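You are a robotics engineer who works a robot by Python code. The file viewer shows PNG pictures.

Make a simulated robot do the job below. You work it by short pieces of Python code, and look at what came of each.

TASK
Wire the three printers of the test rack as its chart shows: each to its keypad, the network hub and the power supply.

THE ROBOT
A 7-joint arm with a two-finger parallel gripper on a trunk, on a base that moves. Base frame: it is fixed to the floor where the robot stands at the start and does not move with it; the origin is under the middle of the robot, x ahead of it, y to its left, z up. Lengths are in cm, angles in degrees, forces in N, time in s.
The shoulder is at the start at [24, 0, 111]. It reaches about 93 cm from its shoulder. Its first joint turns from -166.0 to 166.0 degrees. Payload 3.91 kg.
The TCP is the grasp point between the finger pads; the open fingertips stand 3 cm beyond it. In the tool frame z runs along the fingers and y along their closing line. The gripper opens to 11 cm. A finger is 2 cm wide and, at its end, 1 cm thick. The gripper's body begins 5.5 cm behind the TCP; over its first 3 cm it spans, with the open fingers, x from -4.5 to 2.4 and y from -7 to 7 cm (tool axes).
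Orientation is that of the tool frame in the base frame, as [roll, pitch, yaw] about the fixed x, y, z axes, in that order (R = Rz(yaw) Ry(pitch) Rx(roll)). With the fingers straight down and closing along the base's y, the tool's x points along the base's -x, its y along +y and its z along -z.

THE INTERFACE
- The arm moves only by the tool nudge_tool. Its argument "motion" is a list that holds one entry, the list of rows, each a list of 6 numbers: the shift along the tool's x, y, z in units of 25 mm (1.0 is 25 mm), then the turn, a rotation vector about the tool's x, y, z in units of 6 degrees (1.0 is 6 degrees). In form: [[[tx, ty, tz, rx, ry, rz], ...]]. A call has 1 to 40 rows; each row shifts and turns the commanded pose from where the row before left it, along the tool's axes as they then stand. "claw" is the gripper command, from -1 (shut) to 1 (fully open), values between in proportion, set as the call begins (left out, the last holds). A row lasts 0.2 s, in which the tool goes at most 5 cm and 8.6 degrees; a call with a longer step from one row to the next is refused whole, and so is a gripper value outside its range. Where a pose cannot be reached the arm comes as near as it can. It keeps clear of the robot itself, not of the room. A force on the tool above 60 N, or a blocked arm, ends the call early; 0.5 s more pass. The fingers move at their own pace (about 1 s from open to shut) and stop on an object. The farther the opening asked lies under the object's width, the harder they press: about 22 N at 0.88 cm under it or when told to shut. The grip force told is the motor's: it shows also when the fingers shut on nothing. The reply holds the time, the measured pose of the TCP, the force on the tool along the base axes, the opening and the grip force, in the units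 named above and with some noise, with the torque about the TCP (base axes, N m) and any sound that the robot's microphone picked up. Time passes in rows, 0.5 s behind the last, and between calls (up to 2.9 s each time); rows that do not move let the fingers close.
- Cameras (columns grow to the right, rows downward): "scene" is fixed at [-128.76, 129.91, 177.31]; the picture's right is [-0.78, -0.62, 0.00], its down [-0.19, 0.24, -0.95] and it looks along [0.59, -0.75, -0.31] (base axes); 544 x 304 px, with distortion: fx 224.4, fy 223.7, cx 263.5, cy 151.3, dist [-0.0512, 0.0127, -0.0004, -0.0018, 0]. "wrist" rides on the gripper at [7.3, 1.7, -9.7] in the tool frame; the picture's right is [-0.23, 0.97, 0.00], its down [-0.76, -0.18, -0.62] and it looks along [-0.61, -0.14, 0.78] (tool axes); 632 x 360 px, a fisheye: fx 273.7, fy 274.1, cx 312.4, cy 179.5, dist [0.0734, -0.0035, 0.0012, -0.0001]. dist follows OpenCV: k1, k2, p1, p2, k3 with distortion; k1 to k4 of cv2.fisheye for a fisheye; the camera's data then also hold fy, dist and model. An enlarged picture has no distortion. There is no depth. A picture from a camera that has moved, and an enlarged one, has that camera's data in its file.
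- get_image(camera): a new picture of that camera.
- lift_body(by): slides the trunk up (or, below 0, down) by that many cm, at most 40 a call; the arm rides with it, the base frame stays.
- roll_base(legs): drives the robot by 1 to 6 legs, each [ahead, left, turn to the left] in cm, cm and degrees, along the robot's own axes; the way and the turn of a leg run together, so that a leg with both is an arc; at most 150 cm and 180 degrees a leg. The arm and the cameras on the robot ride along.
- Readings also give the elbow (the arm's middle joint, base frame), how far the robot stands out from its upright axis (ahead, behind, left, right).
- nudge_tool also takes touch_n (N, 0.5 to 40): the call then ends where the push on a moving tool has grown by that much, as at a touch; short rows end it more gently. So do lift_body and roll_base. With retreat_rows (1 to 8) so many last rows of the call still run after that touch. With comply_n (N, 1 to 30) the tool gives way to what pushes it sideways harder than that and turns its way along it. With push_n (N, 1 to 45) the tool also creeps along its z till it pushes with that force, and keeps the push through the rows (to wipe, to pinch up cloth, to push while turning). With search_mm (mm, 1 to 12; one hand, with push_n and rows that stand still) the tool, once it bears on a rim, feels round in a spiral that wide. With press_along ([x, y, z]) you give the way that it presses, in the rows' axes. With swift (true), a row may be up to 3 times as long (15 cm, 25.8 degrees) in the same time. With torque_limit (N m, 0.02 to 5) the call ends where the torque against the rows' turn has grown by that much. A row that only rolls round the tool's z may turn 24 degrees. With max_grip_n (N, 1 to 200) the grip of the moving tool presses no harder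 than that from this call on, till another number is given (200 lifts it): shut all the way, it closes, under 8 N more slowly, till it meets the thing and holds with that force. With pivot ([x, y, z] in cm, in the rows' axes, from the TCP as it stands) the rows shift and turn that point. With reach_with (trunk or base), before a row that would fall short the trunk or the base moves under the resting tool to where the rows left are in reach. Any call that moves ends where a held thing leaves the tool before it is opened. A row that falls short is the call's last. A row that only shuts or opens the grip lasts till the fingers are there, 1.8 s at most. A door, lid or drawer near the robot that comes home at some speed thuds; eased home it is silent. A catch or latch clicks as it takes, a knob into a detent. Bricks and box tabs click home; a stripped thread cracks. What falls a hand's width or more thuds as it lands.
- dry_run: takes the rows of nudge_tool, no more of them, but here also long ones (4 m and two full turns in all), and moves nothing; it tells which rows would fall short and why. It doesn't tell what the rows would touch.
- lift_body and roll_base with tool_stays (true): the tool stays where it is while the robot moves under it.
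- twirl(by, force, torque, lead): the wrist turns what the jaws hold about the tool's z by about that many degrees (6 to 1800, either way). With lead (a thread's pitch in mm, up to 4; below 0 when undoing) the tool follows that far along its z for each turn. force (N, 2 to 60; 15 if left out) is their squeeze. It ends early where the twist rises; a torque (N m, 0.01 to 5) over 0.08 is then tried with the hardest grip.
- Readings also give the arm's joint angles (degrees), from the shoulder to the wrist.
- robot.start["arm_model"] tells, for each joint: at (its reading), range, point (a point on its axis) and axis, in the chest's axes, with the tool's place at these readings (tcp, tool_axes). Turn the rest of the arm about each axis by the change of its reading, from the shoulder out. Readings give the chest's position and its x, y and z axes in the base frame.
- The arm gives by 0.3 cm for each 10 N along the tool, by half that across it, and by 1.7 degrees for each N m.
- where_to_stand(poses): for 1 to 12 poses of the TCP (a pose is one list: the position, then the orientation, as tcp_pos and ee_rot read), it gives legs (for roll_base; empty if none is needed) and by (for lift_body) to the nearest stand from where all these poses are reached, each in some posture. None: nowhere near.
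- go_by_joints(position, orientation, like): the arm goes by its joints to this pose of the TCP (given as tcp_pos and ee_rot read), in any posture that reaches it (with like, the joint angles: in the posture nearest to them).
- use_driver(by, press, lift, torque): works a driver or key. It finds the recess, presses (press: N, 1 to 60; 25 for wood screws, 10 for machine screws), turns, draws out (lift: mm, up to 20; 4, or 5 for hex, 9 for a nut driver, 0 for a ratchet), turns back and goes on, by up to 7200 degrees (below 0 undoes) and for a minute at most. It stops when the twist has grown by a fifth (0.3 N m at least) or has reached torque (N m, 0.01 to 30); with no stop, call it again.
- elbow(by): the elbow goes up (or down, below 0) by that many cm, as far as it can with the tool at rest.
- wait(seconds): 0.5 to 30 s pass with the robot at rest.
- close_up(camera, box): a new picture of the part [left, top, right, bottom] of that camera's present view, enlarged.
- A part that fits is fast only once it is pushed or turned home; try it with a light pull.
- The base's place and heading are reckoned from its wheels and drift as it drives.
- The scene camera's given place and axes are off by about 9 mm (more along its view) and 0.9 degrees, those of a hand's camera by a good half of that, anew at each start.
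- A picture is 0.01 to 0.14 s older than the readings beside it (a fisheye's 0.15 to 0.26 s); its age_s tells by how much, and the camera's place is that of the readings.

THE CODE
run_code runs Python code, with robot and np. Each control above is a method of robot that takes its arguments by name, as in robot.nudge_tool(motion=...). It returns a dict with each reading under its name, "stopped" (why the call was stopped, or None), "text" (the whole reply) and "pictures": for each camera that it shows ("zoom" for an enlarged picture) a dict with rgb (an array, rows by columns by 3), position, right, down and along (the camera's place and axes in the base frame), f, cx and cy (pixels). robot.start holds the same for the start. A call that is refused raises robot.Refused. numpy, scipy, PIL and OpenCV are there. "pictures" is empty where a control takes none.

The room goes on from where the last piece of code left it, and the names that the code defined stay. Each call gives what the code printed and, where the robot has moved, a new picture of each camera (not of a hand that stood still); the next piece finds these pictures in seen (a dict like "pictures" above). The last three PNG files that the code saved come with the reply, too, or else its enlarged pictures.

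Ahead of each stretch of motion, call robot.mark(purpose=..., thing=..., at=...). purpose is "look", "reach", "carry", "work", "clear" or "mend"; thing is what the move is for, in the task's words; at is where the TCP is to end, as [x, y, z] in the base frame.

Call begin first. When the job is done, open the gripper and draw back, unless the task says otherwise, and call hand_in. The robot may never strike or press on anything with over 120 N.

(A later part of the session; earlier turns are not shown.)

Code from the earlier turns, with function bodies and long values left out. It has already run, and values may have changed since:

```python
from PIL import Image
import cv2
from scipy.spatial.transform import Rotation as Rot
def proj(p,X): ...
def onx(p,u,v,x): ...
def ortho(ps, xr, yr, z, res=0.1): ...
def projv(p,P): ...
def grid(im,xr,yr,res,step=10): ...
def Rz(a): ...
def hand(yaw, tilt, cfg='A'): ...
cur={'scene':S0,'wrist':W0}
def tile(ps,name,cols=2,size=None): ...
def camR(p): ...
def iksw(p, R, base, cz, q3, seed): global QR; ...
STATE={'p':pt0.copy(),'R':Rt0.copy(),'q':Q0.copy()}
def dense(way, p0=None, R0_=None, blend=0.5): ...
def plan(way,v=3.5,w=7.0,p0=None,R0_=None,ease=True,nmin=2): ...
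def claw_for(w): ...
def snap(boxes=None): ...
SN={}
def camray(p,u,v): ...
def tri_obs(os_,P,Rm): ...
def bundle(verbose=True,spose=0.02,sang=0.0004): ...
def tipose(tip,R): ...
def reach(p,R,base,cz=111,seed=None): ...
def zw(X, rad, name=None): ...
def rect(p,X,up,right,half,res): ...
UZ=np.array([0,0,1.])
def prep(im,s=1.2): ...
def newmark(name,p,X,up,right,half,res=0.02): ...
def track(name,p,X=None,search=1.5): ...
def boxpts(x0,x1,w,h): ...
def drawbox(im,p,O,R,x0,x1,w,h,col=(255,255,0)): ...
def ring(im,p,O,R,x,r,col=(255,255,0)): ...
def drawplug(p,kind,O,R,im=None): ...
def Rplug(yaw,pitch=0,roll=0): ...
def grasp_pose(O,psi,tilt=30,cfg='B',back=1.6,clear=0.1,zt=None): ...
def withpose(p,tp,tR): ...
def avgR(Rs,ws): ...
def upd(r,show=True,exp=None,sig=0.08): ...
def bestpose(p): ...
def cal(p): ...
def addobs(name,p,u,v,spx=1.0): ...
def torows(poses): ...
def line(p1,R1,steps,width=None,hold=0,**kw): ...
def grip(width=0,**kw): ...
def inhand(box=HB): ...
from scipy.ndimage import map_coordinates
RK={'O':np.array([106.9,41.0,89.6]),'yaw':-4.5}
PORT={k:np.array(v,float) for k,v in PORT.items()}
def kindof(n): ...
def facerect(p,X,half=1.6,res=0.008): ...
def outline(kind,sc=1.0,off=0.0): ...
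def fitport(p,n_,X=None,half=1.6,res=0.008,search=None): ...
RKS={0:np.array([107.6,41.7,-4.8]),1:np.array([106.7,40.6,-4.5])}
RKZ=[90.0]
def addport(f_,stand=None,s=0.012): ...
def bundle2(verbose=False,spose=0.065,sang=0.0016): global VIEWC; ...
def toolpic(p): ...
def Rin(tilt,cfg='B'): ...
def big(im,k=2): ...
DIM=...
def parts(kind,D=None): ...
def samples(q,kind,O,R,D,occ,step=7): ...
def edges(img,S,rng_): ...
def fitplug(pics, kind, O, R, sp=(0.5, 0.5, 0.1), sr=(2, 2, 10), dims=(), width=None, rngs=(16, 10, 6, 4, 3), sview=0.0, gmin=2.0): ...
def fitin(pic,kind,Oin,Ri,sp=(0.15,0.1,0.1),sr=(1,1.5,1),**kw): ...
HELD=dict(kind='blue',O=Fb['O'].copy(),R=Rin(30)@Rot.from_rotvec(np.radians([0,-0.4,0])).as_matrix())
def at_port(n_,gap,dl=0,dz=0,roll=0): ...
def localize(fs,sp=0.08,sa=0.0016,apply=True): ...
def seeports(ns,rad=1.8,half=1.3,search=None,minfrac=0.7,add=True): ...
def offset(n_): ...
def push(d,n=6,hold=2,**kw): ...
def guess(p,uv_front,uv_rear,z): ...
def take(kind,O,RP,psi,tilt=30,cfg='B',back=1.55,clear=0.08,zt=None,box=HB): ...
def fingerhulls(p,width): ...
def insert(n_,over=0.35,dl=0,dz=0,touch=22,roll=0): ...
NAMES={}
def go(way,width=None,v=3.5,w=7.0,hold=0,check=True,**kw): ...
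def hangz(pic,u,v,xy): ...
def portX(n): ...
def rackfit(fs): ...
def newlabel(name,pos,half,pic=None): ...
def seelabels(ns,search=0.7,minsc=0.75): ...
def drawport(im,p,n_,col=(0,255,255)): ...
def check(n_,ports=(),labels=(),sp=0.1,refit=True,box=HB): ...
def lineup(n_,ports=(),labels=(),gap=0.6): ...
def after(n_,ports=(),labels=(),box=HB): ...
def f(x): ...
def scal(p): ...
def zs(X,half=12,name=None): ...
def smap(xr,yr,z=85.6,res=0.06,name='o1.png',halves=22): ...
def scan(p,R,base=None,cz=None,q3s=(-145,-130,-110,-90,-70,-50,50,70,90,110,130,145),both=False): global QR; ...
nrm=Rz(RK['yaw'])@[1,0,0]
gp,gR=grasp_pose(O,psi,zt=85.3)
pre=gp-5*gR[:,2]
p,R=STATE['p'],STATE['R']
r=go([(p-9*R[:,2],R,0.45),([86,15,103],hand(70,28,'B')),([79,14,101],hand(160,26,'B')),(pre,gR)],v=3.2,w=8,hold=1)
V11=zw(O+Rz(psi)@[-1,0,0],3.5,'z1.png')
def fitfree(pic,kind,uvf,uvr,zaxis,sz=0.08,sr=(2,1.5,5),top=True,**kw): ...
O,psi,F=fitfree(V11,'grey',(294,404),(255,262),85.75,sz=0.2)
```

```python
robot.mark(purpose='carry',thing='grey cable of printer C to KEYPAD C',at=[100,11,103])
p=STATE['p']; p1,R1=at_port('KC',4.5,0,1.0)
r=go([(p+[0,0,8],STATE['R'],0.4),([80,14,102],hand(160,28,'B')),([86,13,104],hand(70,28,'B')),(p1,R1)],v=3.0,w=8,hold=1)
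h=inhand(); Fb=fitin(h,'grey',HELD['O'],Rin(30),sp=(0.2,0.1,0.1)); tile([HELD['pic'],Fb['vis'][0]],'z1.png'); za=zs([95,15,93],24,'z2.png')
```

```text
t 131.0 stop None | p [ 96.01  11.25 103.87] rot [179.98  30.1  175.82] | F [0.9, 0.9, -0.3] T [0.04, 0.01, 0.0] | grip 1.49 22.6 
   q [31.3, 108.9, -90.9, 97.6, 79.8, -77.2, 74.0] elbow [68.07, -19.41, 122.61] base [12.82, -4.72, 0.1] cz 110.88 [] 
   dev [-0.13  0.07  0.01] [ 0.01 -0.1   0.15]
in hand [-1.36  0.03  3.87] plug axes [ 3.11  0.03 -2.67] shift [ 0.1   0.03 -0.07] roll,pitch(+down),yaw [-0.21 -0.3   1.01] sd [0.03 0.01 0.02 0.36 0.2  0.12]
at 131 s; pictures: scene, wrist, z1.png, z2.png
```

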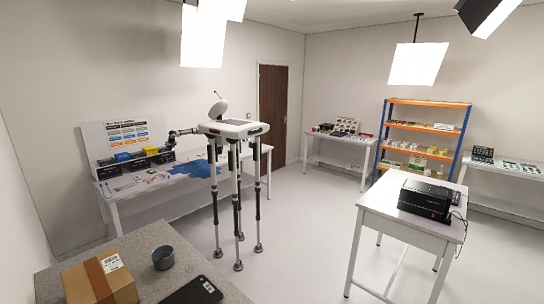

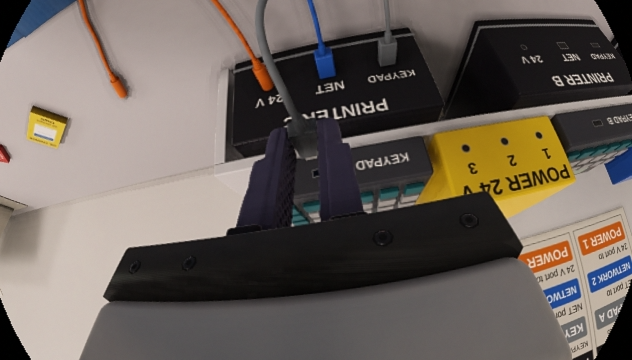

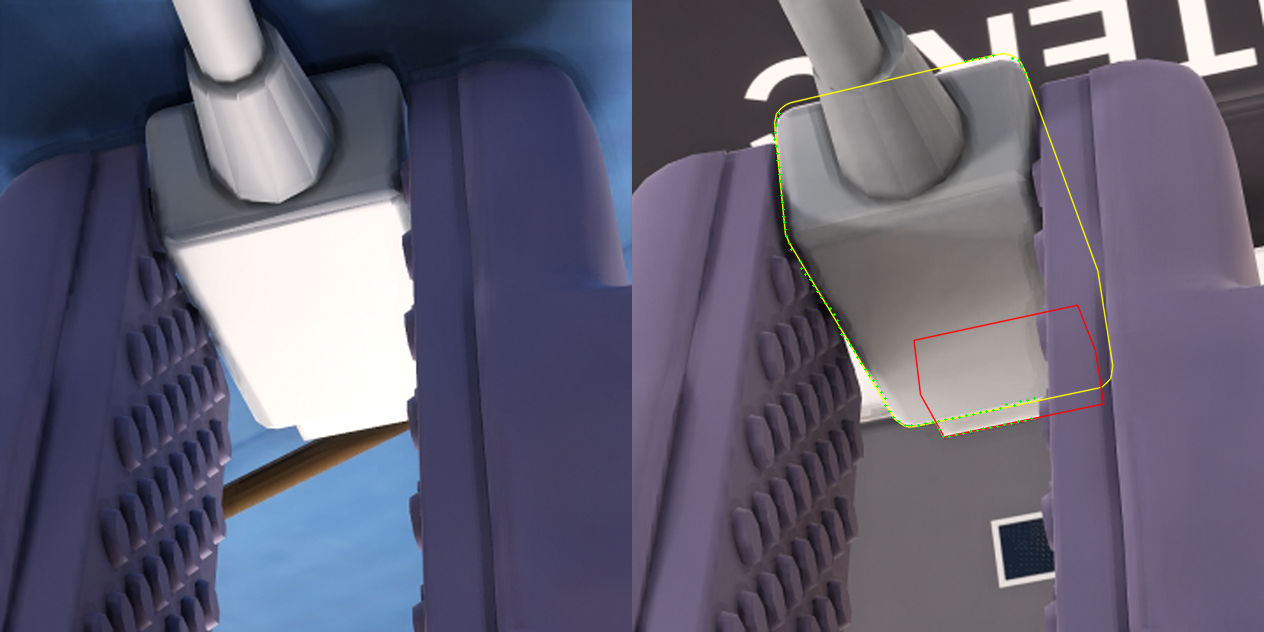

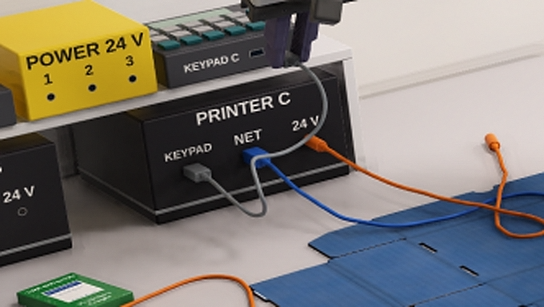

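```python
HELD['O']=Fb['O']
good,vis=seeports(['P1','P2','P3','B24','KB']); fs,_=seelabels(['tCk','tCn']); localize(good+fs)
p1,R1=at_port('KC',0.6)
r=line(p1,R1,[2,4,5,5,4,3,2,1],hold=2); check('KC',['P1','P2','P3'],['tCk','tCn'])
```

```text
P1 [0.48 0.13] scale 0.944 frac 1.00
  P2 [0.39 0.12] scale 0.946 frac 1.00
  P3 [0.32 0.11] scale 0.949 frac 1.00
  B24 [0.6  0.34] scale 0.944 frac 1.00
  KB [0.76 0.17] scale 0.980 frac 0.78
   tCk [0.23 0.21] score 0.97
   tCn [0.17 0.15] score 0.99
localize: dp [-0.19  0.1   0.01] dr [ 0.02 -0.03  0.51] res [0.1 0.2 0.3 0.5 0.8 0.9 0.4]
t 133.0 stop None | p [ 99.99  10.79 102.92] rot [179.92  30.07 175.28] | F [-0.4, -0.2, -1.1] T [-0.02, -0.03, 0.01] | grip 1.48 22.5 
   q [28.3, 107.0, -92.9, 89.1, 79.1, -75.4, 69.0] elbow [68.74, -17.84, 121.1] base [12.82, -4.72, 0.1] cz 110.84 ['mean force: [-0.31, -0.06, -0.1]'] 
   dev [ 0.17 -0.15 -0.01] [ 0.06 -0.08 -0.36]
  P1 [-0.07  0.01] scale 0.967 frac 1.00
  P2 [-0.06 -0.  ] scale 0.966 frac 1.00
  P3 [-0.05  0.  ] scale 0.969 frac 1.00
   tCk [-0.05 -0.02] score 0.99
   tCn [-0.03 -0.04] score 1.00
localize: dp [ 0.04 -0.03 -0.01] dr [-0.04 -0.    0.  ] res [0.3 0.3 0.2 0.3 0.2]
in hand [-1.39  0.01  3.92] plug axes [ 3.16  0.01 -2.7 ] shift [ 0.05 -0.01 -0.03] roll,pitch(+down),yaw [0.34 0.07 0.94] sd [0.04 0.01 0.02 0.36 0.22 0.12]
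nose - port (in,left,up) [-0.41 -0.14 -0.04] angles [ 0.02 -0.01 -0.36]
at 133 s; pictures: scene, wrist, z1.png
```

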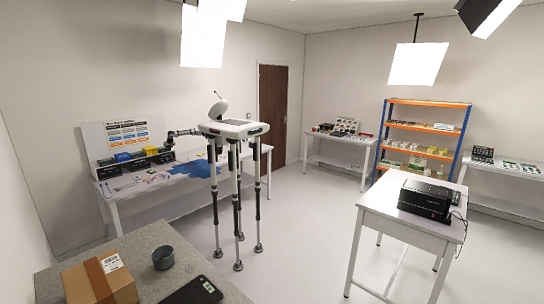

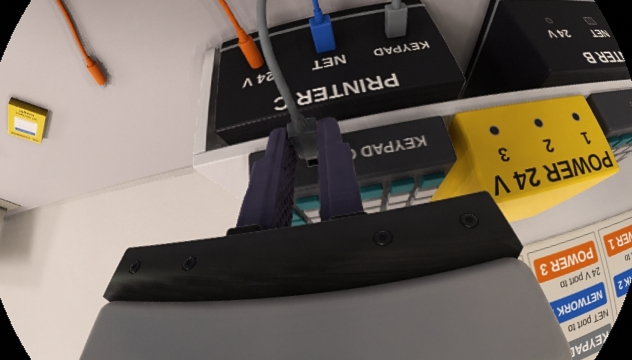

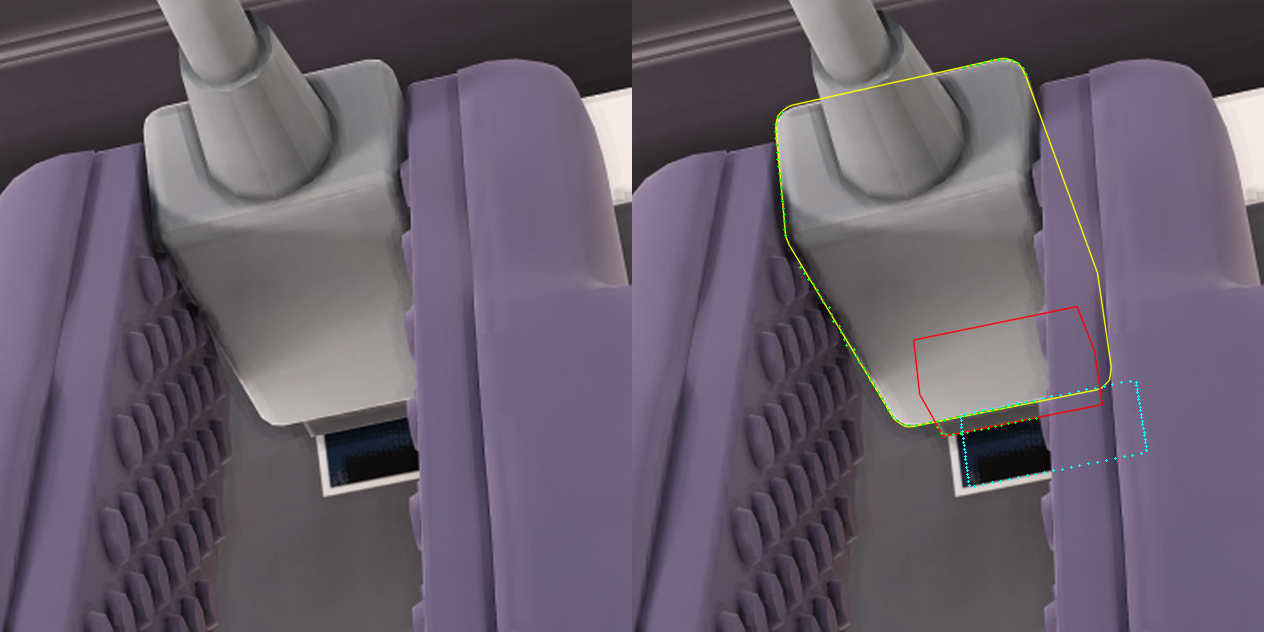

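```python
def direct(n_,h,search=0.22):
    kind=kindof(n_); sc=0.965 if kind=='orange' else 0.985; res=0.008; X=portX(n_)
    im=facerect(h,X,1.2,res); g=cv2.GaussianBlur(im.min(2).astype(np.float32),(0,0),1.5); c0=(im.shape[0]-1)/2
    gs=np.arange(-search,search+1e-6,0.005); A,B=np.meshgrid(gs,gs,indexing='ij')
    # keep only outline points that neither the plug nor the right finger hides
    q=cal(h); rt=Rz(RK['yaw'])@[0,-1,0]; o=outline(kind,sc); Ow=STATE['p']+STATE['R']@HELD['O']; Rw=STATE['R']@HELD['R']
    hulls=[cv2.convexHull(projv(q,Ow+P@Rw.T)[0].astype(np.float32)) for P in parts(HELD['kind'])[:2]]+fingerhulls(h,STATE['r']['grip_width'])
    keep=np.array([all(cv2.pointPolygonTest(u,tuple(map(float,proj(q,X+a*rt+b*UZ))),True)<-6 for u in hulls) for a,b in o])
    def S(pts): pts=pts[keep]; return map_coordinates(g,[c0-(pts[:,1]+B[...,None])/res,c0+(pts[:,0]+A[...,None])/res],order=1,mode='nearest')
    if keep.sum()<8: print('direct: port hidden'); return None
    v=np.clip(S(o)-0.5*(S(outline(kind,sc,0.07))+S(outline(kind,sc,-0.07))),0,None); sc_=v.mean(-1); i,j=np.unravel_index(sc_.argmax(),sc_.shape)
    print('direct: port is left %.3f up %.3f of the model; points %d, seen %.2f'%(-gs[i],gs[j],keep.sum(),(v[i,j]>20).mean())); return -gs[i],gs[j]
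def insert(n_,over=0.45,dl=0,dz=0,touch=22,roll=0,tug=0.52):
    D=DIM[HELD['kind']]; tl=D['tl']+D['ch']; g=-offset(n_)[0]
    poses=[(STATE['p'],STATE['R'])]; pa,Ra=at_port(n_,min(0.25,g*0.6),dl,dz,roll)
    poses+= [((STATE['p']+pa)/2,avgR([STATE['R'],Ra],[1,1])),(pa,Ra)]
    gs=np.linspace(min(0.25,g*0.6),-tl-over,int(np.ceil((tl+over+0.25)/0.17))+1)[1:]
    poses+=[at_port(n_,x,dl,dz,roll) for x in gs]
    robot.mark(purpose='work',thing='%s plug into port %s'%(HELD['kind'],NAMES[n_]),at=[float(x) for x in poses[-1][0]])
    r=robot.nudge_tool(motion=[torows(poses)+[[0.]*6]*2],touch_n=touch); upd(r); offset(n_)
    if 'snap' in r['text'] and tug and not r['stopped']:
        nrm=Rz(RK['yaw'])@[1,0,0]; r=push(-nrm*tug,2,hold=2)
    return r
d_=direct('KC',HELD['last'])
PORT['KC']=PORT['KC']+[0,-0.06,0.02]; d_=direct('KC',HELD['last'])
r=insert('KC',dl=d_[0]-0.015,dz=d_[1]); after('KC',['P2','P3'],['tCk'])
```

```text
direct: port is left -0.080 up 0.025 of the model; points 22, seen 1.00
direct: port is left -0.025 up 0.010 of the model; points 22, seen 1.00
nose - port (in,left,up) [-0.41 -0.08 -0.06] angles [ 0.02 -0.01 -0.36]
t 136.0 stop None | p [101.56  10.65 103.06] rot [-179.91   29.24  175.27] | F [-9.3, -1.2, -3.4] T [-0.03, 0.32, -0.05] | grip 1.48 21.7 
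   q [26.4, 106.5, -93.5, 84.7, 80.2, -75.3, 66.0] elbow [69.64, -16.97, 120.9] base [12.82, -4.72, 0.1] cz 111.1 ['mean force: [-9.85, -0.89, -3.06]', 'heard: snap'] 
   dev None None
nose - port (in,left,up) [ 1.09 -0.09  0.03] angles [-0.07  0.82 -0.45]
t 136.9 stop None | p [101.55  10.71 102.89] rot [-179.98   30.04  175.28] | F [3.3, 0.6, -3.0] T [0.02, 0.02, -0.01] | grip 1.48 21.9 
   q [26.9, 106.5, -93.5, 85.8, 79.3, -74.8, 67.0] elbow [69.33, -17.27, 121.13] base [12.84, -4.72, 0.1] cz 110.99 ['mean force: [2.86, 0.47, -2.21]'] 
   dev None None
  P2 [ 0.1  -0.07] scale 0.959 frac 1.00
  P3 [ 0.09 -0.07] scale 0.960 frac 1.00
   tCk [ 0.07 -0.01] score 0.99
localize: dp [-0.08  0.04  0.11] dr [ 0.03  0.03 -0.01] res [0.1 0.1 0.1]
in hand [-1.28 -0.03  3.94] plug axes [ 3.08 -0.03 -2.76] shift [-0.09 -0.04 -0.07] roll,pitch(+down),yaw [-0.73  3.28 -0.5 ] sd [0.04 0.01 0.02 0.46 0.22 0.14]
body front - port [-0.06 -0.02 -0.05]
at 137 s; pictures: scene, wrist, z1.png
```

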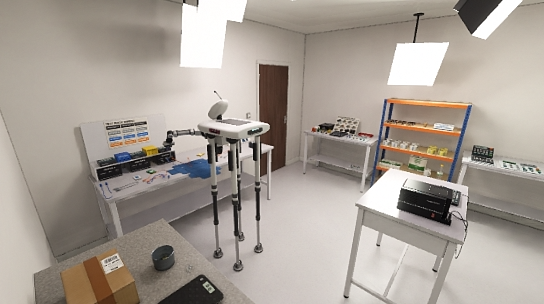

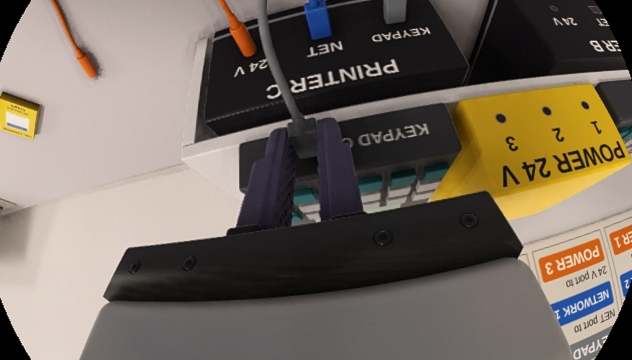

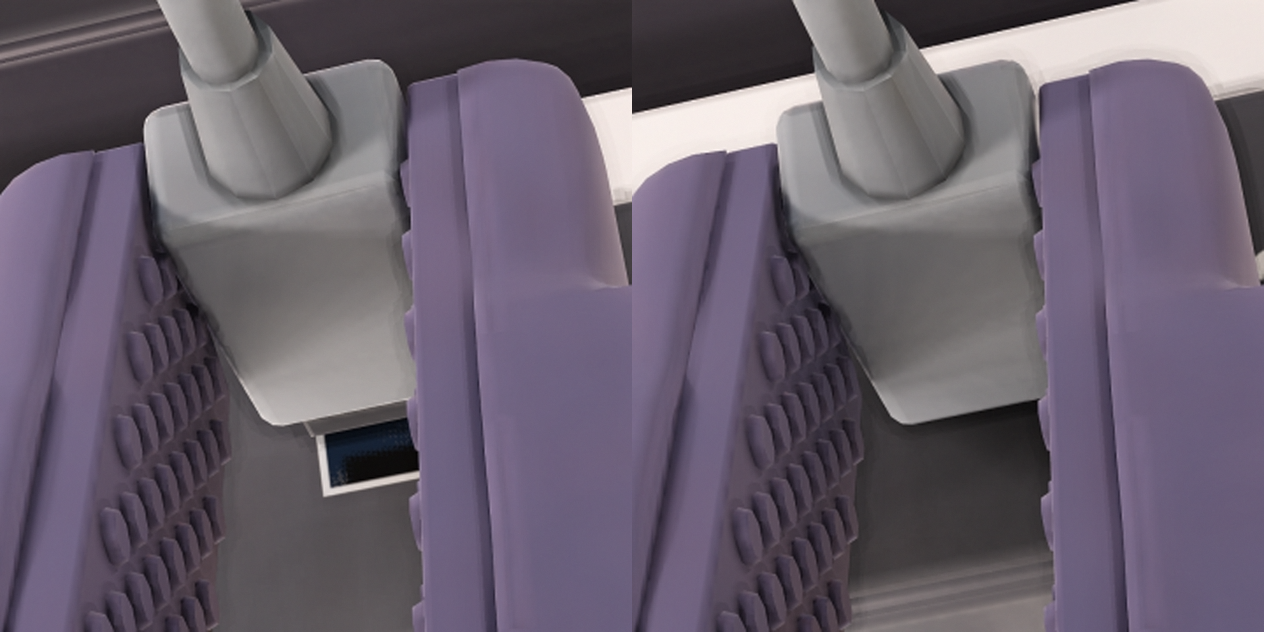

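```python
q=toolpic(cur['wrist'])
for uv in [(124,250),(485,192),(104,298),(523,248),(100,312),(535,268),(76,358),(574,358)]: print(uv,onx(q,*uv,2.4))
V12=zw([98,-8,85.5],4,'z1.png')
xr=(90,106);yr=(-16,0)
Image.fromarray(grid(ortho([cal(V12)],xr,yr,85.55,0.03),xr,yr,0.03,2)).save('o1.png')
```

```text
(124, 250) [ 2.4  -5.45 -5.73]
(485, 192) [ 2.4   5.33 -5.67]
(104, 298) [ 2.4  -5.25 -7.53]
(523, 248) [ 2.4   5.39 -7.5 ]
(100, 312) [ 2.4  -5.14 -7.98]
(535, 268) [ 2.4   5.4  -8.02]
(76, 358) [ 2.4  -5.34 -9.39]
(574, 358) [ 2.4   5.29 -9.9 ]
at 137 s; pictures: z1.png, o1.png
```

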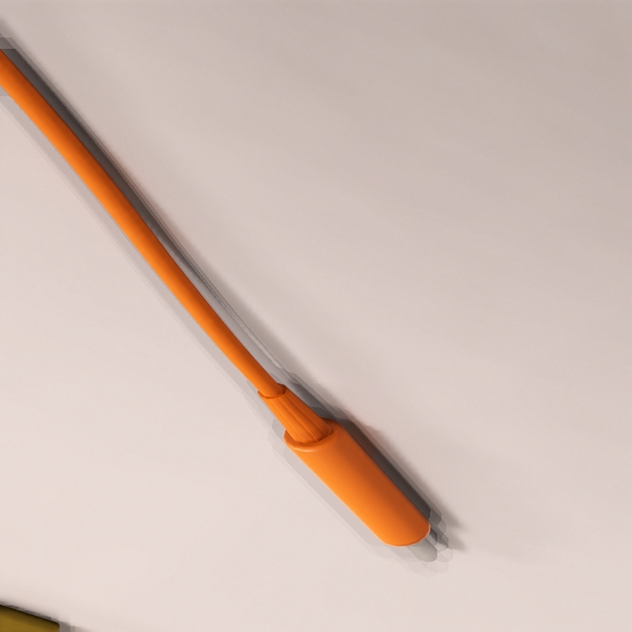

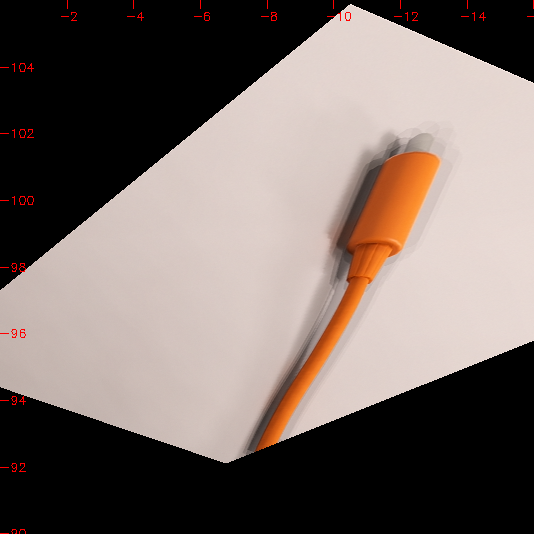

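```python
def leave(what,width=3.4,up=9):
    p,R=STATE['p'],STATE['R']
    robot.mark(purpose='clear',thing=what,at=[float(x) for x in p-up*R[:,2]]); grip(width)
    return (STATE['p']-up*R[:,2],STATE['R'],0.45)
O,psi,F=fitfree(V12,'orange',(404,525),(308,434),85.54,top=False,sr=(0.1,1,5),sz=0.05)
w0=leave('grey plug in KEYPAD C',3.2,7)
gp,gR=grasp_pose(O,psi); pre=gp-4.5*gR[:,2]
robot.mark(purpose='reach',thing='free end of the orange power cable of printer C',at=[float(x) for x in gp])
r=go([w0,([93,-8,103],hand(-18,30,'B')),(pre,gR)],v=3.2,hold=1)
V13=zw(O+Rz(psi)@[-1,0,0],3.0)
F=fitplug([cal(V13)],'orange',O,Rplug(psi),sp=(0.4,0.4,0.05),sr=(0.1,1,4),width=3.2,rngs=(24,16,10,6,4,3)); O=F['O']; psi+=F['x'][5]; print(O,psi,F['x']); tile(F['vis'],'z1.png',1)
```

```text
len 2.60 O [101.11 -12.34  85.54] psi -24.0 roll,pitch(+down) [-0.    0.23] sd [0.04 0.05 0.05 0.1  0.83 0.78]
t 138.1 stop None | p [101.43  10.73 103.01] rot [179.91  30.1  175.3 ] | F [0.7, -0.1, 0.6] T [0.01, -0.01, -0.02] | grip 3.19 0.1 
   q [27.0, 106.6, -93.4, 86.0, 79.3, -74.9, 67.1] elbow [69.11, -17.55, 121.06] base [12.82, -4.72, 0.1] cz 111.0 ['mean force: [2.06, 0.42, -1.56]'] 
   dev [-0.13 -0.05  0.04] [ 0.06 -0.09  0.08]
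t 141.5 stop None | p [ 96.31 -10.3   92.1 ] rot [-179.92   30.15  156.4 ] | F [-0.4, 0.1, -0.6] T [0.0, -0.03, 0.01] | grip 3.19 0.1 
   q [52.9, 98.2, -97.8, 103.9, 66.2, -73.6, 80.3] elbow [61.08, -31.23, 115.64] base [12.82, -4.72, 0.1] cz 110.68 [] 
   dev [ 0.11 -0.18  0.05] [-0.12 -0.11  0.36]
[101.17 -12.23  85.5 ] -24.049711928119628 [ 0.02  0.13 -0.04 -0.    0.74 -0.06  0.    0.    0.  ]
at 142 s; pictures: scene, wrist, z1.png
```

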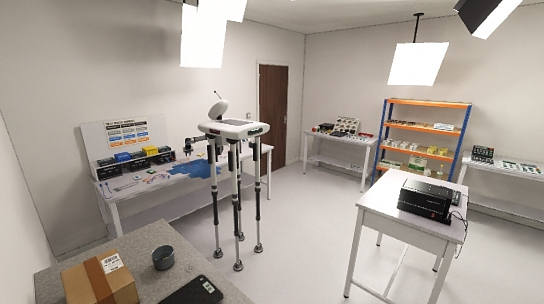

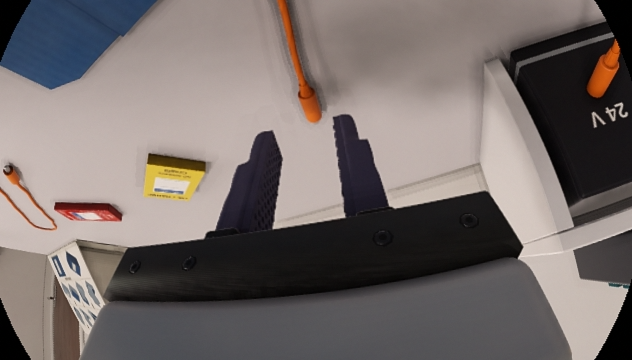

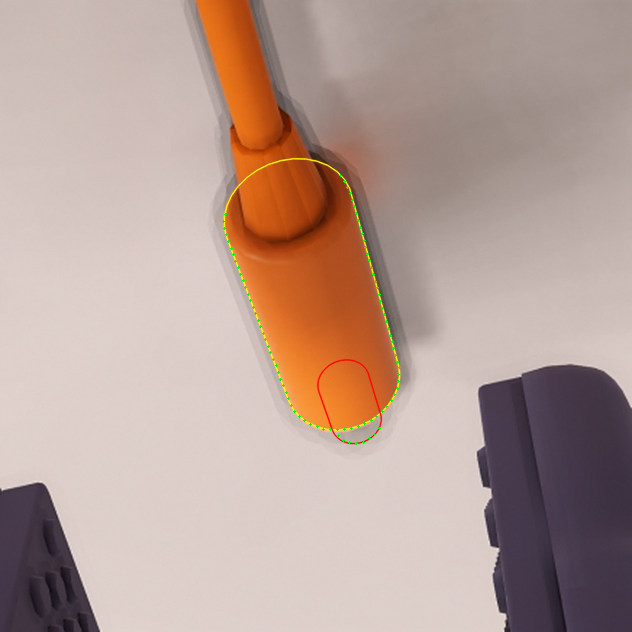

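```python
F=take('orange',O,Rplug(psi),psi,back=1.45,clear=0.05)
assert F is not None and 0.95<STATE['r']['grip_width']<1.2
robot.mark(purpose='carry',thing='orange cable of printer C to POWER 2',at=[float(x) for x in at_port('P2',0)[0]])
p=STATE['p']; p1,R1=at_port('P2',4.5,0,1.0)
r=go([(p+[-2,0,10],STATE['R'],0.45),([86,2,112],hand(0,32,'B')),([87,24,109],hand(0,30,'B')),(p1,R1)],v=3.2,w=7,hold=1)
h=inhand(); Fb=fitin(h,'orange',HELD['O'],Rin(30),sp=(0.2,0.1,0.1)); tile([F['vis'][0],Fb['vis'][0]],'z1.png'); za=zs([92,12,92],26,'z2.png')
```

```text
t 144.4 stop None | p [ 98.4  -11.03  88.15] rot [-179.85   30.13  155.88] | F [-0.6, 0.6, 0.1] T [0.01, 0.01, -0.01] | grip 3.19 0.0 
   q [50.5, 93.7, -101.2, 98.2, 61.9, -70.7, 79.5] elbow [62.13, -30.44, 113.1] base [12.82, -4.72, 0.1] cz 111.48 [] 
   dev [-0.14  0.    0.05] [-0.17 -0.06 -0.14]
t 145.2 stop None | p [ 98.4  -11.    88.17] rot [-179.81   30.14  155.89] | F [0.2, 0.2, -0.2] T [-0.03, -0.01, 0.0] | grip 1.06 21.9 
   q [50.5, 93.6, -101.2, 98.2, 61.8, -70.7, 79.6] elbow [62.5, -30.37, 112.73] base [12.82, -4.72, 0.1] cz 111.48 ['mean force: [0.01, 0.05, 0.09]'] 
   dev [0.   0.07 0.04] [-0.04 -0.   -0.01]
in hand [-1.25 -0.02  3.75] plug axes [ 2.95 -0.02 -2.62] shift [-0.08 -0.02  0.05] roll,pitch(+down),yaw [-0.08  0.77  0.2 ] sd [0.04 0.01 0.02 0.96 0.36 0.14]
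t 150.1 stop None | p [ 97.68  27.07 104.18] rot [179.93  29.78 175.82] | F [-0.6, 0.0, 0.2] T [-0.03, 0.0, -0.03] | grip 1.07 22.2 
   q [6.0, 102.7, -89.6, 75.8, 73.6, -85.3, 74.7] elbow [72.41, -4.93, 119.21] base [12.82, -4.72, 0.1] cz 111.24 [] 
   dev [ 0.21 -0.1   0.13] [0.08 0.21 0.18]
in hand [-1.27 -0.02  3.73] plug axes [ 2.97 -0.02 -2.6 ] shift [ 0.02 -0.    0.02] roll,pitch(+down),yaw [ 0.05 -0.25  0.18] sd [0.05 0.01 0.03 0.96 0.48 0.16]
at 150 s; pictures: scene, wrist, z1.png, z2.png
```

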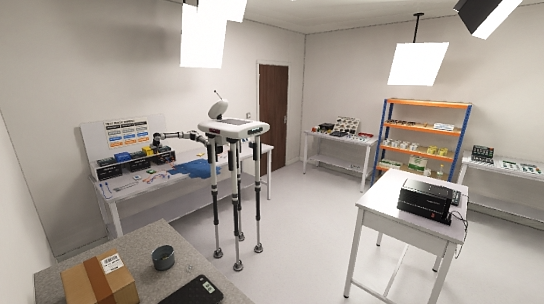

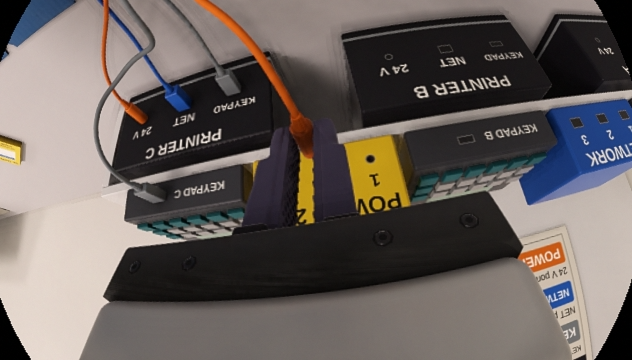

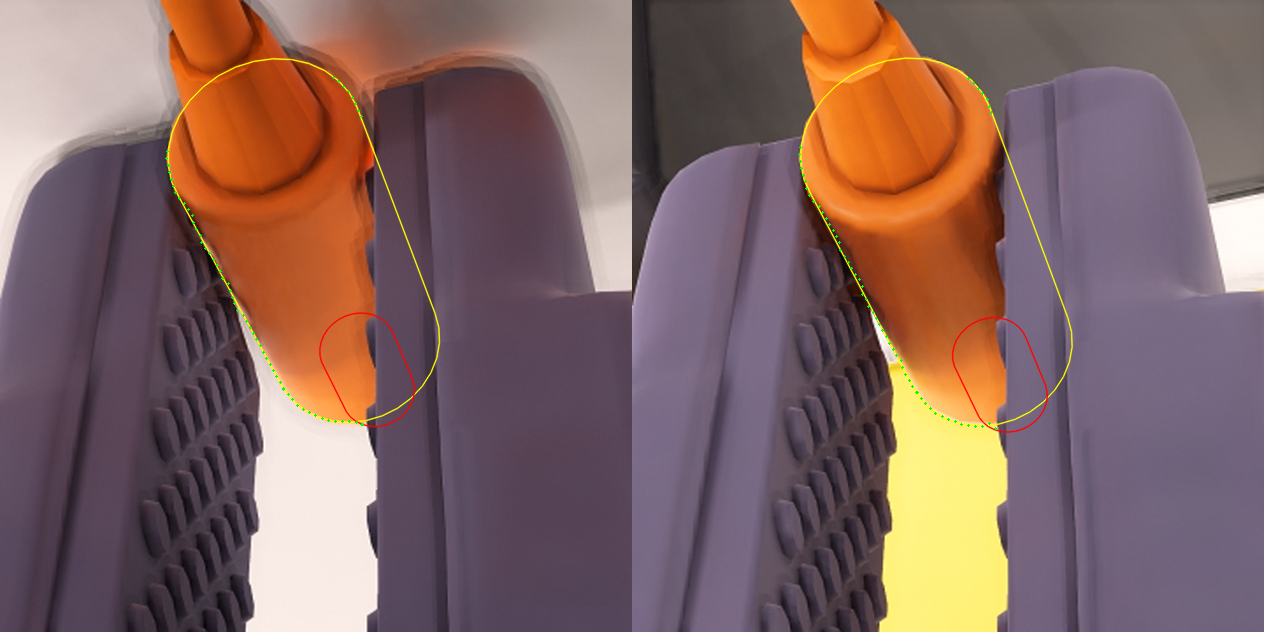

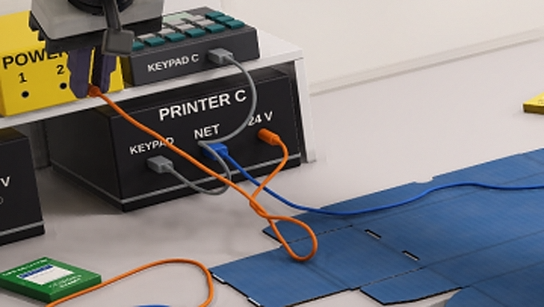

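```python
HELD['O']=Fb['O']; HELD['R']=Rin(30)@Rot.from_rotvec(np.radians([0,Fb['x'][4],0])).as_matrix()
good,vis=seeports(['P1','B24','Bn','KB','N3','N2']); localize([g for g in good if g['n'][0]!='N'])
p1,R1=at_port('P2',0.6)
r=line(p1,R1,[2,4,5,5,4,3,2,1],hold=2); check('P2',['P1','KB','B24','Bn'],['tCk']); d_=direct('P2',HELD['last'])
```

```text
P1 [ 0.05 -0.01] scale 0.956 frac 1.00
  B24 [0.06 0.16] scale 0.952 frac 1.00
  Bn [0.14 0.18] scale 0.967 frac 1.00
  KB [0.14 0.02] scale 0.978 frac 1.00
  N3 [0.29 0.05] scale 0.967 frac 1.00
  N2 [0.36 0.05] scale 0.968 frac 1.00
localize: dp [-0.22  0.03  0.12] dr [-0.12  0.08  0.06] res [0.7 0.7 0.5 0.6]
t 152.1 stop None | p [101.53  26.83 102.99] rot [179.92  29.77 175.36] | F [-0.8, -0.4, 0.3] T [0.0, 0.01, 0.03] | grip 1.07 21.5 
   q [2.8, 100.3, -90.2, 66.2, 71.9, -82.9, 69.0] elbow [72.34, -3.31, 117.63] base [12.82, -4.72, 0.1] cz 111.24 ['mean force: [-0.23, 0.12, -0.7]'] 
   dev [ 0.24 -0.06 -0.14] [ 0.07 -0.02 -0.28]
  P1 [0.17 0.04] scale 0.964 frac 1.00
  KB [0.15 0.05] scale 0.992 frac 1.00
  B24 [0.13 0.07] scale 0.964 frac 1.00
  Bn [0.14 0.08] scale 0.979 frac 1.00
   tCk [0.09 0.04] score 1.00
localize: dp [-0.02  0.15 -0.01] dr [-0.1   0.02 -0.02] res [1.6 0.5 0.1 0.2 0.5]
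in hand [-1.27 -0.01  3.71] plug axes [ 2.95 -0.01 -2.59] shift [-0.01  0.01  0.02] roll,pitch(+down),yaw [-0.01 -0.16  0.41] sd [0.04 0.01 0.02 0.96 0.43 0.15]
nose - port (in,left,up) [-0.52  0.11 -0.07] angles [-0.03 -0.16 -0.3 ]
direct: port is left -0.040 up 0.005 of the model; points 21, seen 1.00
at 152 s; pictures: scene, wrist, z1.png
```

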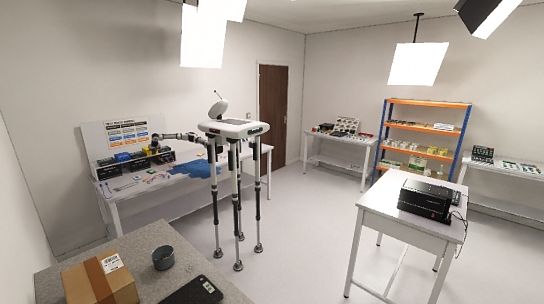

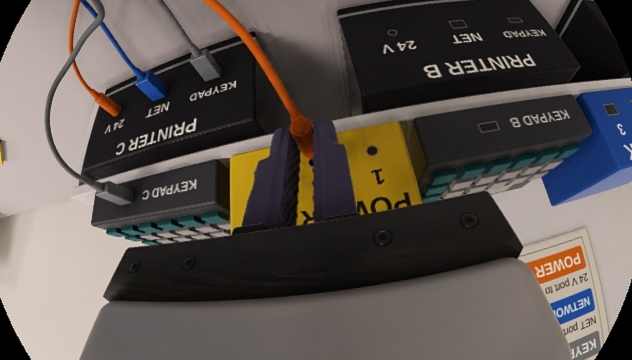

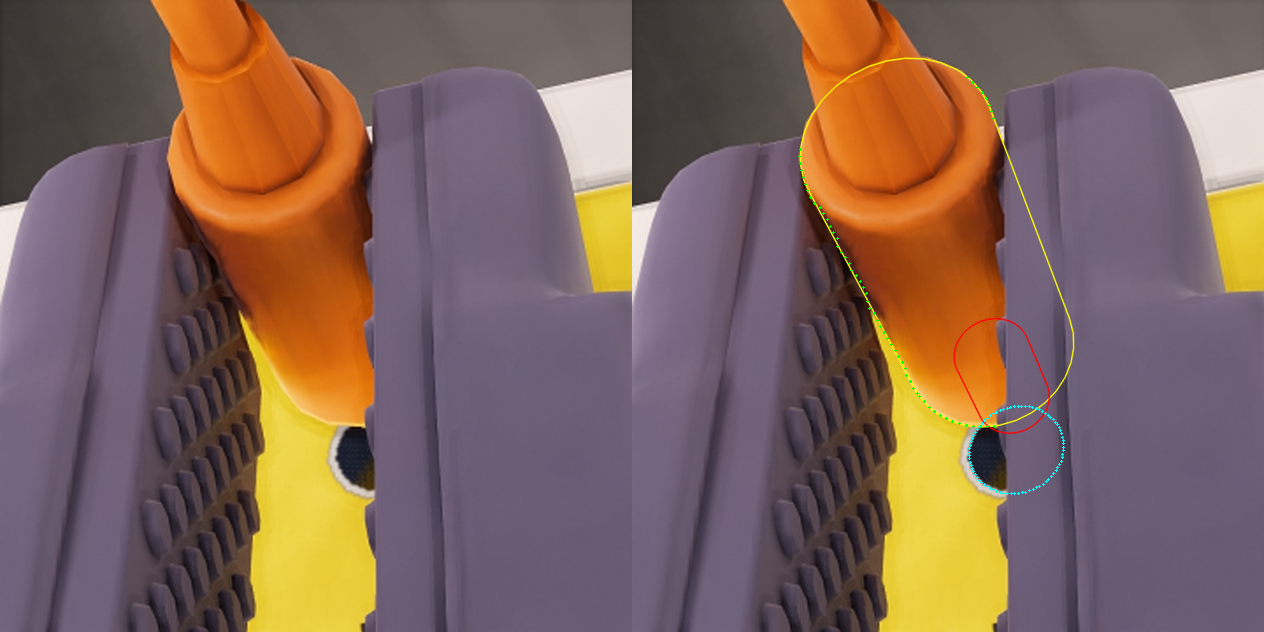

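```python
r=insert('P2',dl=d_[0]-0.005,dz=d_[1],over=0.42); after('P2',['P1','KB'],['tCk'])
```

```text
nose - port (in,left,up) [-0.52  0.11 -0.07] angles [-0.03 -0.16 -0.3 ]
t 155.1 stop None | p [103.06  26.51 103.11] rot [179.97  29.16 175.54] | F [-10.6, -0.6, -1.6] T [0.02, 0.29, -0.02] | grip 1.07 21.7 
   q [1.4, 99.5, -90.1, 61.6, 72.1, -82.0, 65.8] elbow [72.77, -1.94, 117.53] base [12.82, -4.72, 0.1] cz 111.77 ['mean force: [-10.72, -0.23, -1.38]', 'heard: snap'] 
   dev None None
nose - port (in,left,up) [ 1.04 -0.21  0.03] angles [ 0.03  0.43 -0.12]
t 156.0 stop None | p [102.96  26.44 103.03] rot [179.58  29.76 175.48] | F [1.8, 2.3, 1.0] T [0.07, -0.07, 0.02] | grip 1.07 22.1 
   q [2.1, 99.4, -90.1, 63.1, 71.4, -81.6, 66.7] elbow [72.53, -2.38, 117.81] base [12.83, -4.72, 0.1] cz 111.8 ['mean force: [2.33, 2.4, 0.11]'] 
   dev None None
  P1 [ 0.27 -0.04] scale 0.961 frac 1.00
  KB [ 0.25 -0.01] scale 0.996 frac 1.00
   tCk [ 0.14 -0.01] score 0.99
localize: dp [-0.04  0.27  0.08] dr [-0.24  0.07 -0.16] res [1.2 0.5 0.5]
in hand [-1.24 -0.01  3.69] plug axes [ 2.9  -0.01 -2.59] shift [-0.04 -0.    0.01] roll,pitch(+down),yaw [0.15 0.51 0.23] sd [0.05 0.01 0.03 0.96 0.48 0.17]
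body front - port [-0.05 -0.03  0.07]
at 156 s; pictures: scene, wrist, z1.png
```

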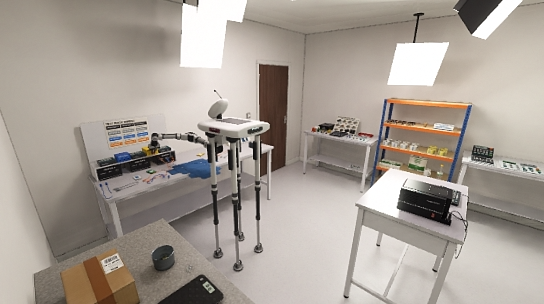

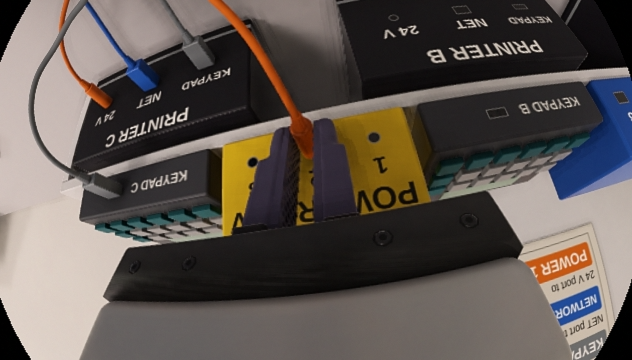

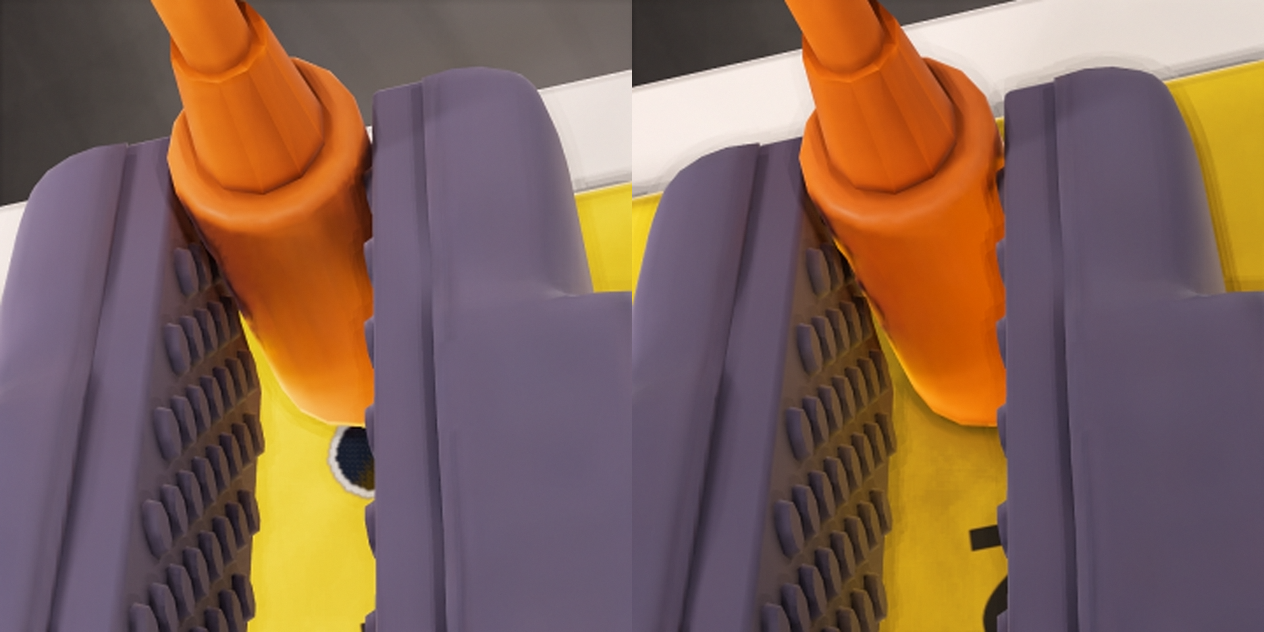

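```python
PTS=bundle2(True)
def tostand(p,k):
    # a picture taken at stand k, in the present stand's frame
    q=dict(cal(p)); Rr=Rz(RK['yaw']-RKS[k][2]); O0=np.r_[RKS[k][:2],RKZ[0]]
    q.update(position=RK['O']+Rr@(q['position']-O0),right=Rr@q['right'],down=Rr@q['down'],along=Rr@q['along'],cal=True); return q
xr=(62,94);yr=(-62,-24)
Image.fromarray(grid(ortho([tostand(t,0) for t in SN[1]['tiles']],xr,yr,85.55,0.04),xr,yr,0.04,2)).save('o1.png')
ps=smap((62,94),(-62,-14),name='o2.png')
```

```text
dP [0.125, 0.3, -0.602] sd [0.047, 0.029, 0.075] dR [0.16 0.08 0.15] sd [0.12 0.09 0.05] finger [0.99 0.07 3.  ] rms 0.44 fing 0.6
rack {'O': array([107.  ,  40.37,  89.96]), 'yaw': np.float64(-4.484054444541584)} sd [0.1  0.06 0.15] [0.06]
port res []
{'Ak': [-0.0, 34.02, 0.0], 'An': [-0.0, 28.02, 0.0], 'A24': [-0.0, 22.02, 0.0], 'Bk': [-0.0, 5.99, -0.0], 'Bn': [-0.0, -0.01, -0.0], 'B24': [-0.0, -6.01, -0.0], 'Ck': [0.01, -22.01, 0.0], 'Cn': [0.01, -28.01, 0.0], 'C24': [0.01, -34.01, 0.0], 'KA': [0.0, 26.0, 10.2], 'N1': [-0.02, 17.78, 10.5], 'N2': [-0.02, 13.98, 10.5], 'N3': [-0.02, 10.18, 10.5], 'KB': [0.02, -2.0, 10.29], 'P1': [-0.02, -10.21, 10.51], 'P2': [-0.02, -14.01, 10.51], 'P3': [-0.02, -17.81, 10.51], 'KC': [-0.02, -29.98, 10.29]}
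[[-0.06  0.04 -0.01 -0.    0.04  0.19]
 [ 0.06 -0.04  0.03 -0.08 -0.06 -0.07]
 [-0.    0.   -0.    0.01 -0.02 -0.17]
 [ 0.01 -0.01  0.03  0.03  0.03  0.18]
 [ 0.05 -0.04 -0.17  0.    0.08 -0.  ]
 [-0.08  0.05 -0.04  0.05  0.01  0.01]
 [ 0.03 -0.04  0.05 -0.02 -0.01  0.  ]
 [-0.01 -0.01  0.06  0.01 -0.05 -0.06]
 [-0.    0.04  0.03  0.01 -0.01  0.02]
 [ 0.04  0.01 -0.01 -0.01 -0.   -0.07]
 [-0.15  0.08 -0.02  0.05 -0.02  0.3 ]
 [ 0.09 -0.07 -0.03 -0.03  0.   -0.08]
 [-0.12 -0.07  0.09 -0.03  0.05  0.02]
 [ 0.09  0.05 -0.05  0.02 -0.01 -0.04]]
at 156 s; pictures: o1.png, o2.png
```

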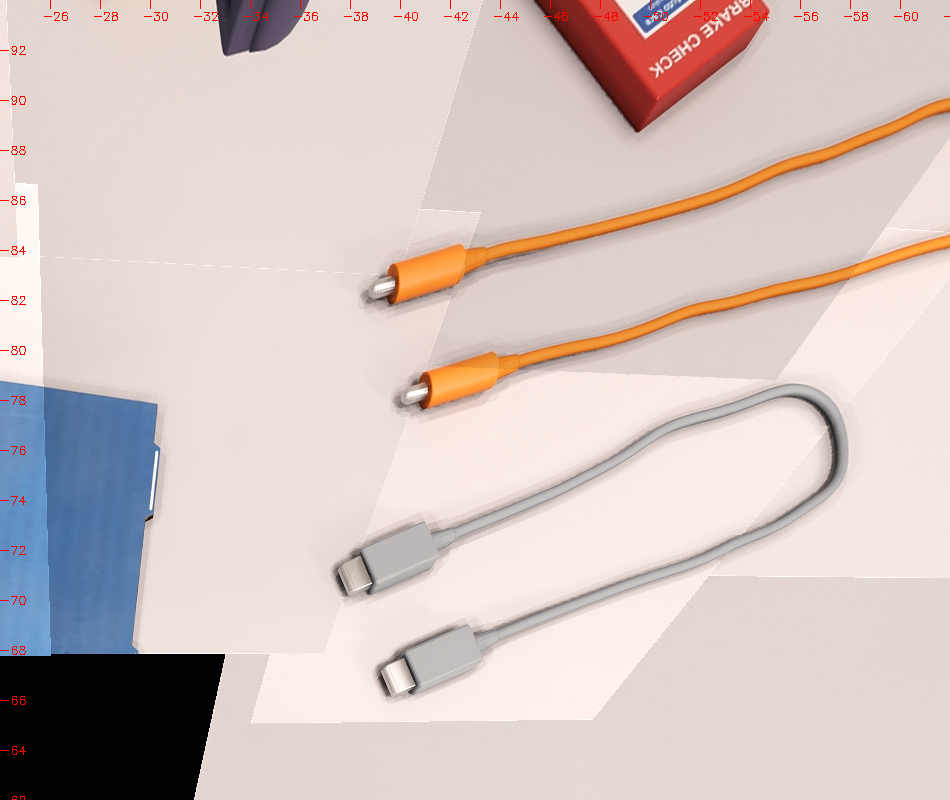

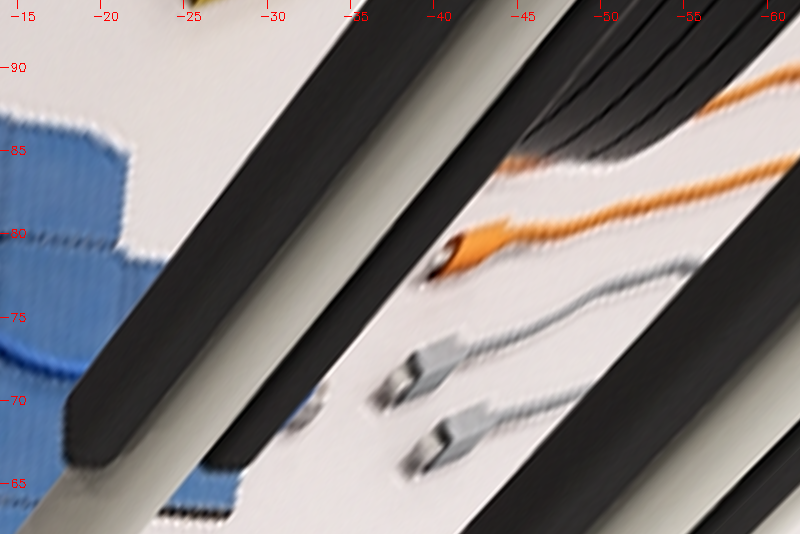

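```python
def refit(kind,O,psi,sz=0.05,rad=3.0,**kw):
    V=zw(np.array(O)+Rz(psi)@[-1,0,0],rad); globals()['VL']=V
    F=fitplug([cal(V)],kind,O,Rplug(psi),sp=(0.4,0.4,sz),sr=(0.1 if kind=='orange' else 1.5,1,4),width=STATE['r']['grip_width'],rngs=(30,22,16,10,6,4,3),**kw)
    print(F['O'],psi+F['x'][5],F['x'][:6]); tile(F['vis'],'z1.png',1); return F['O'],psi+F['x'][5],F
w0=leave('orange plug in POWER 2',3.0,9)
O=np.array([78.4,-41.0,85.53]); psi=105.5
gp,gR=grasp_pose(O,psi); pre=gp-4.5*gR[:,2]
robot.mark(purpose='reach',thing='orange power cable for printer B',at=[float(x) for x in gp])
r=go([w0,([84,-5,112],hand(30,30,'B')),([81,-42,103],hand(90,30,'B')),(pre,gR)],v=4.0,w=7,hold=1)
O,psi,F=refit('orange',O,psi)
```

```text
t 156.8 stop None | p [102.91  26.62 103.09] rot [179.59  29.75 175.39] | F [-0.1, 0.9, -0.1] T [-0.01, -0.02, 0.04] | grip 2.96 0.1 
   q [2.3, 99.4, -90.0, 63.4, 71.3, -81.6, 66.8] elbow [72.67, -2.84, 117.89] base [12.82, -4.72, 0.1] cz 111.8 ['mean force: [1.26, 0.92, 0.23]'] 
   dev [-0.04 -0.3  -0.09] [ 0.23 -0.06  0.06]
t 162.4 stop None | p [ 79.85 -46.32  92.14] rot [179.66  30.05 -74.76] | F [0.5, 0.5, 1.5] T [0.01, 0.0, 0.03] | grip 2.96 0.0 
   q [71.3, 84.2, -81.9, 46.6, 103.9, -111.1, -126.0] elbow [51.57, -37.49, 109.27] base [12.82, -4.72, 0.1] cz 112.46 [] 
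   dev [ 0.03 -0.21  0.1 ] [-0.03  0.3  -0.08]
[ 78.38 -40.65  85.46] 107.29839642031592 [ 0.34 -0.07 -0.07  0.    0.86  1.8 ]
at 162 s; pictures: scene, wrist, z1.png
```

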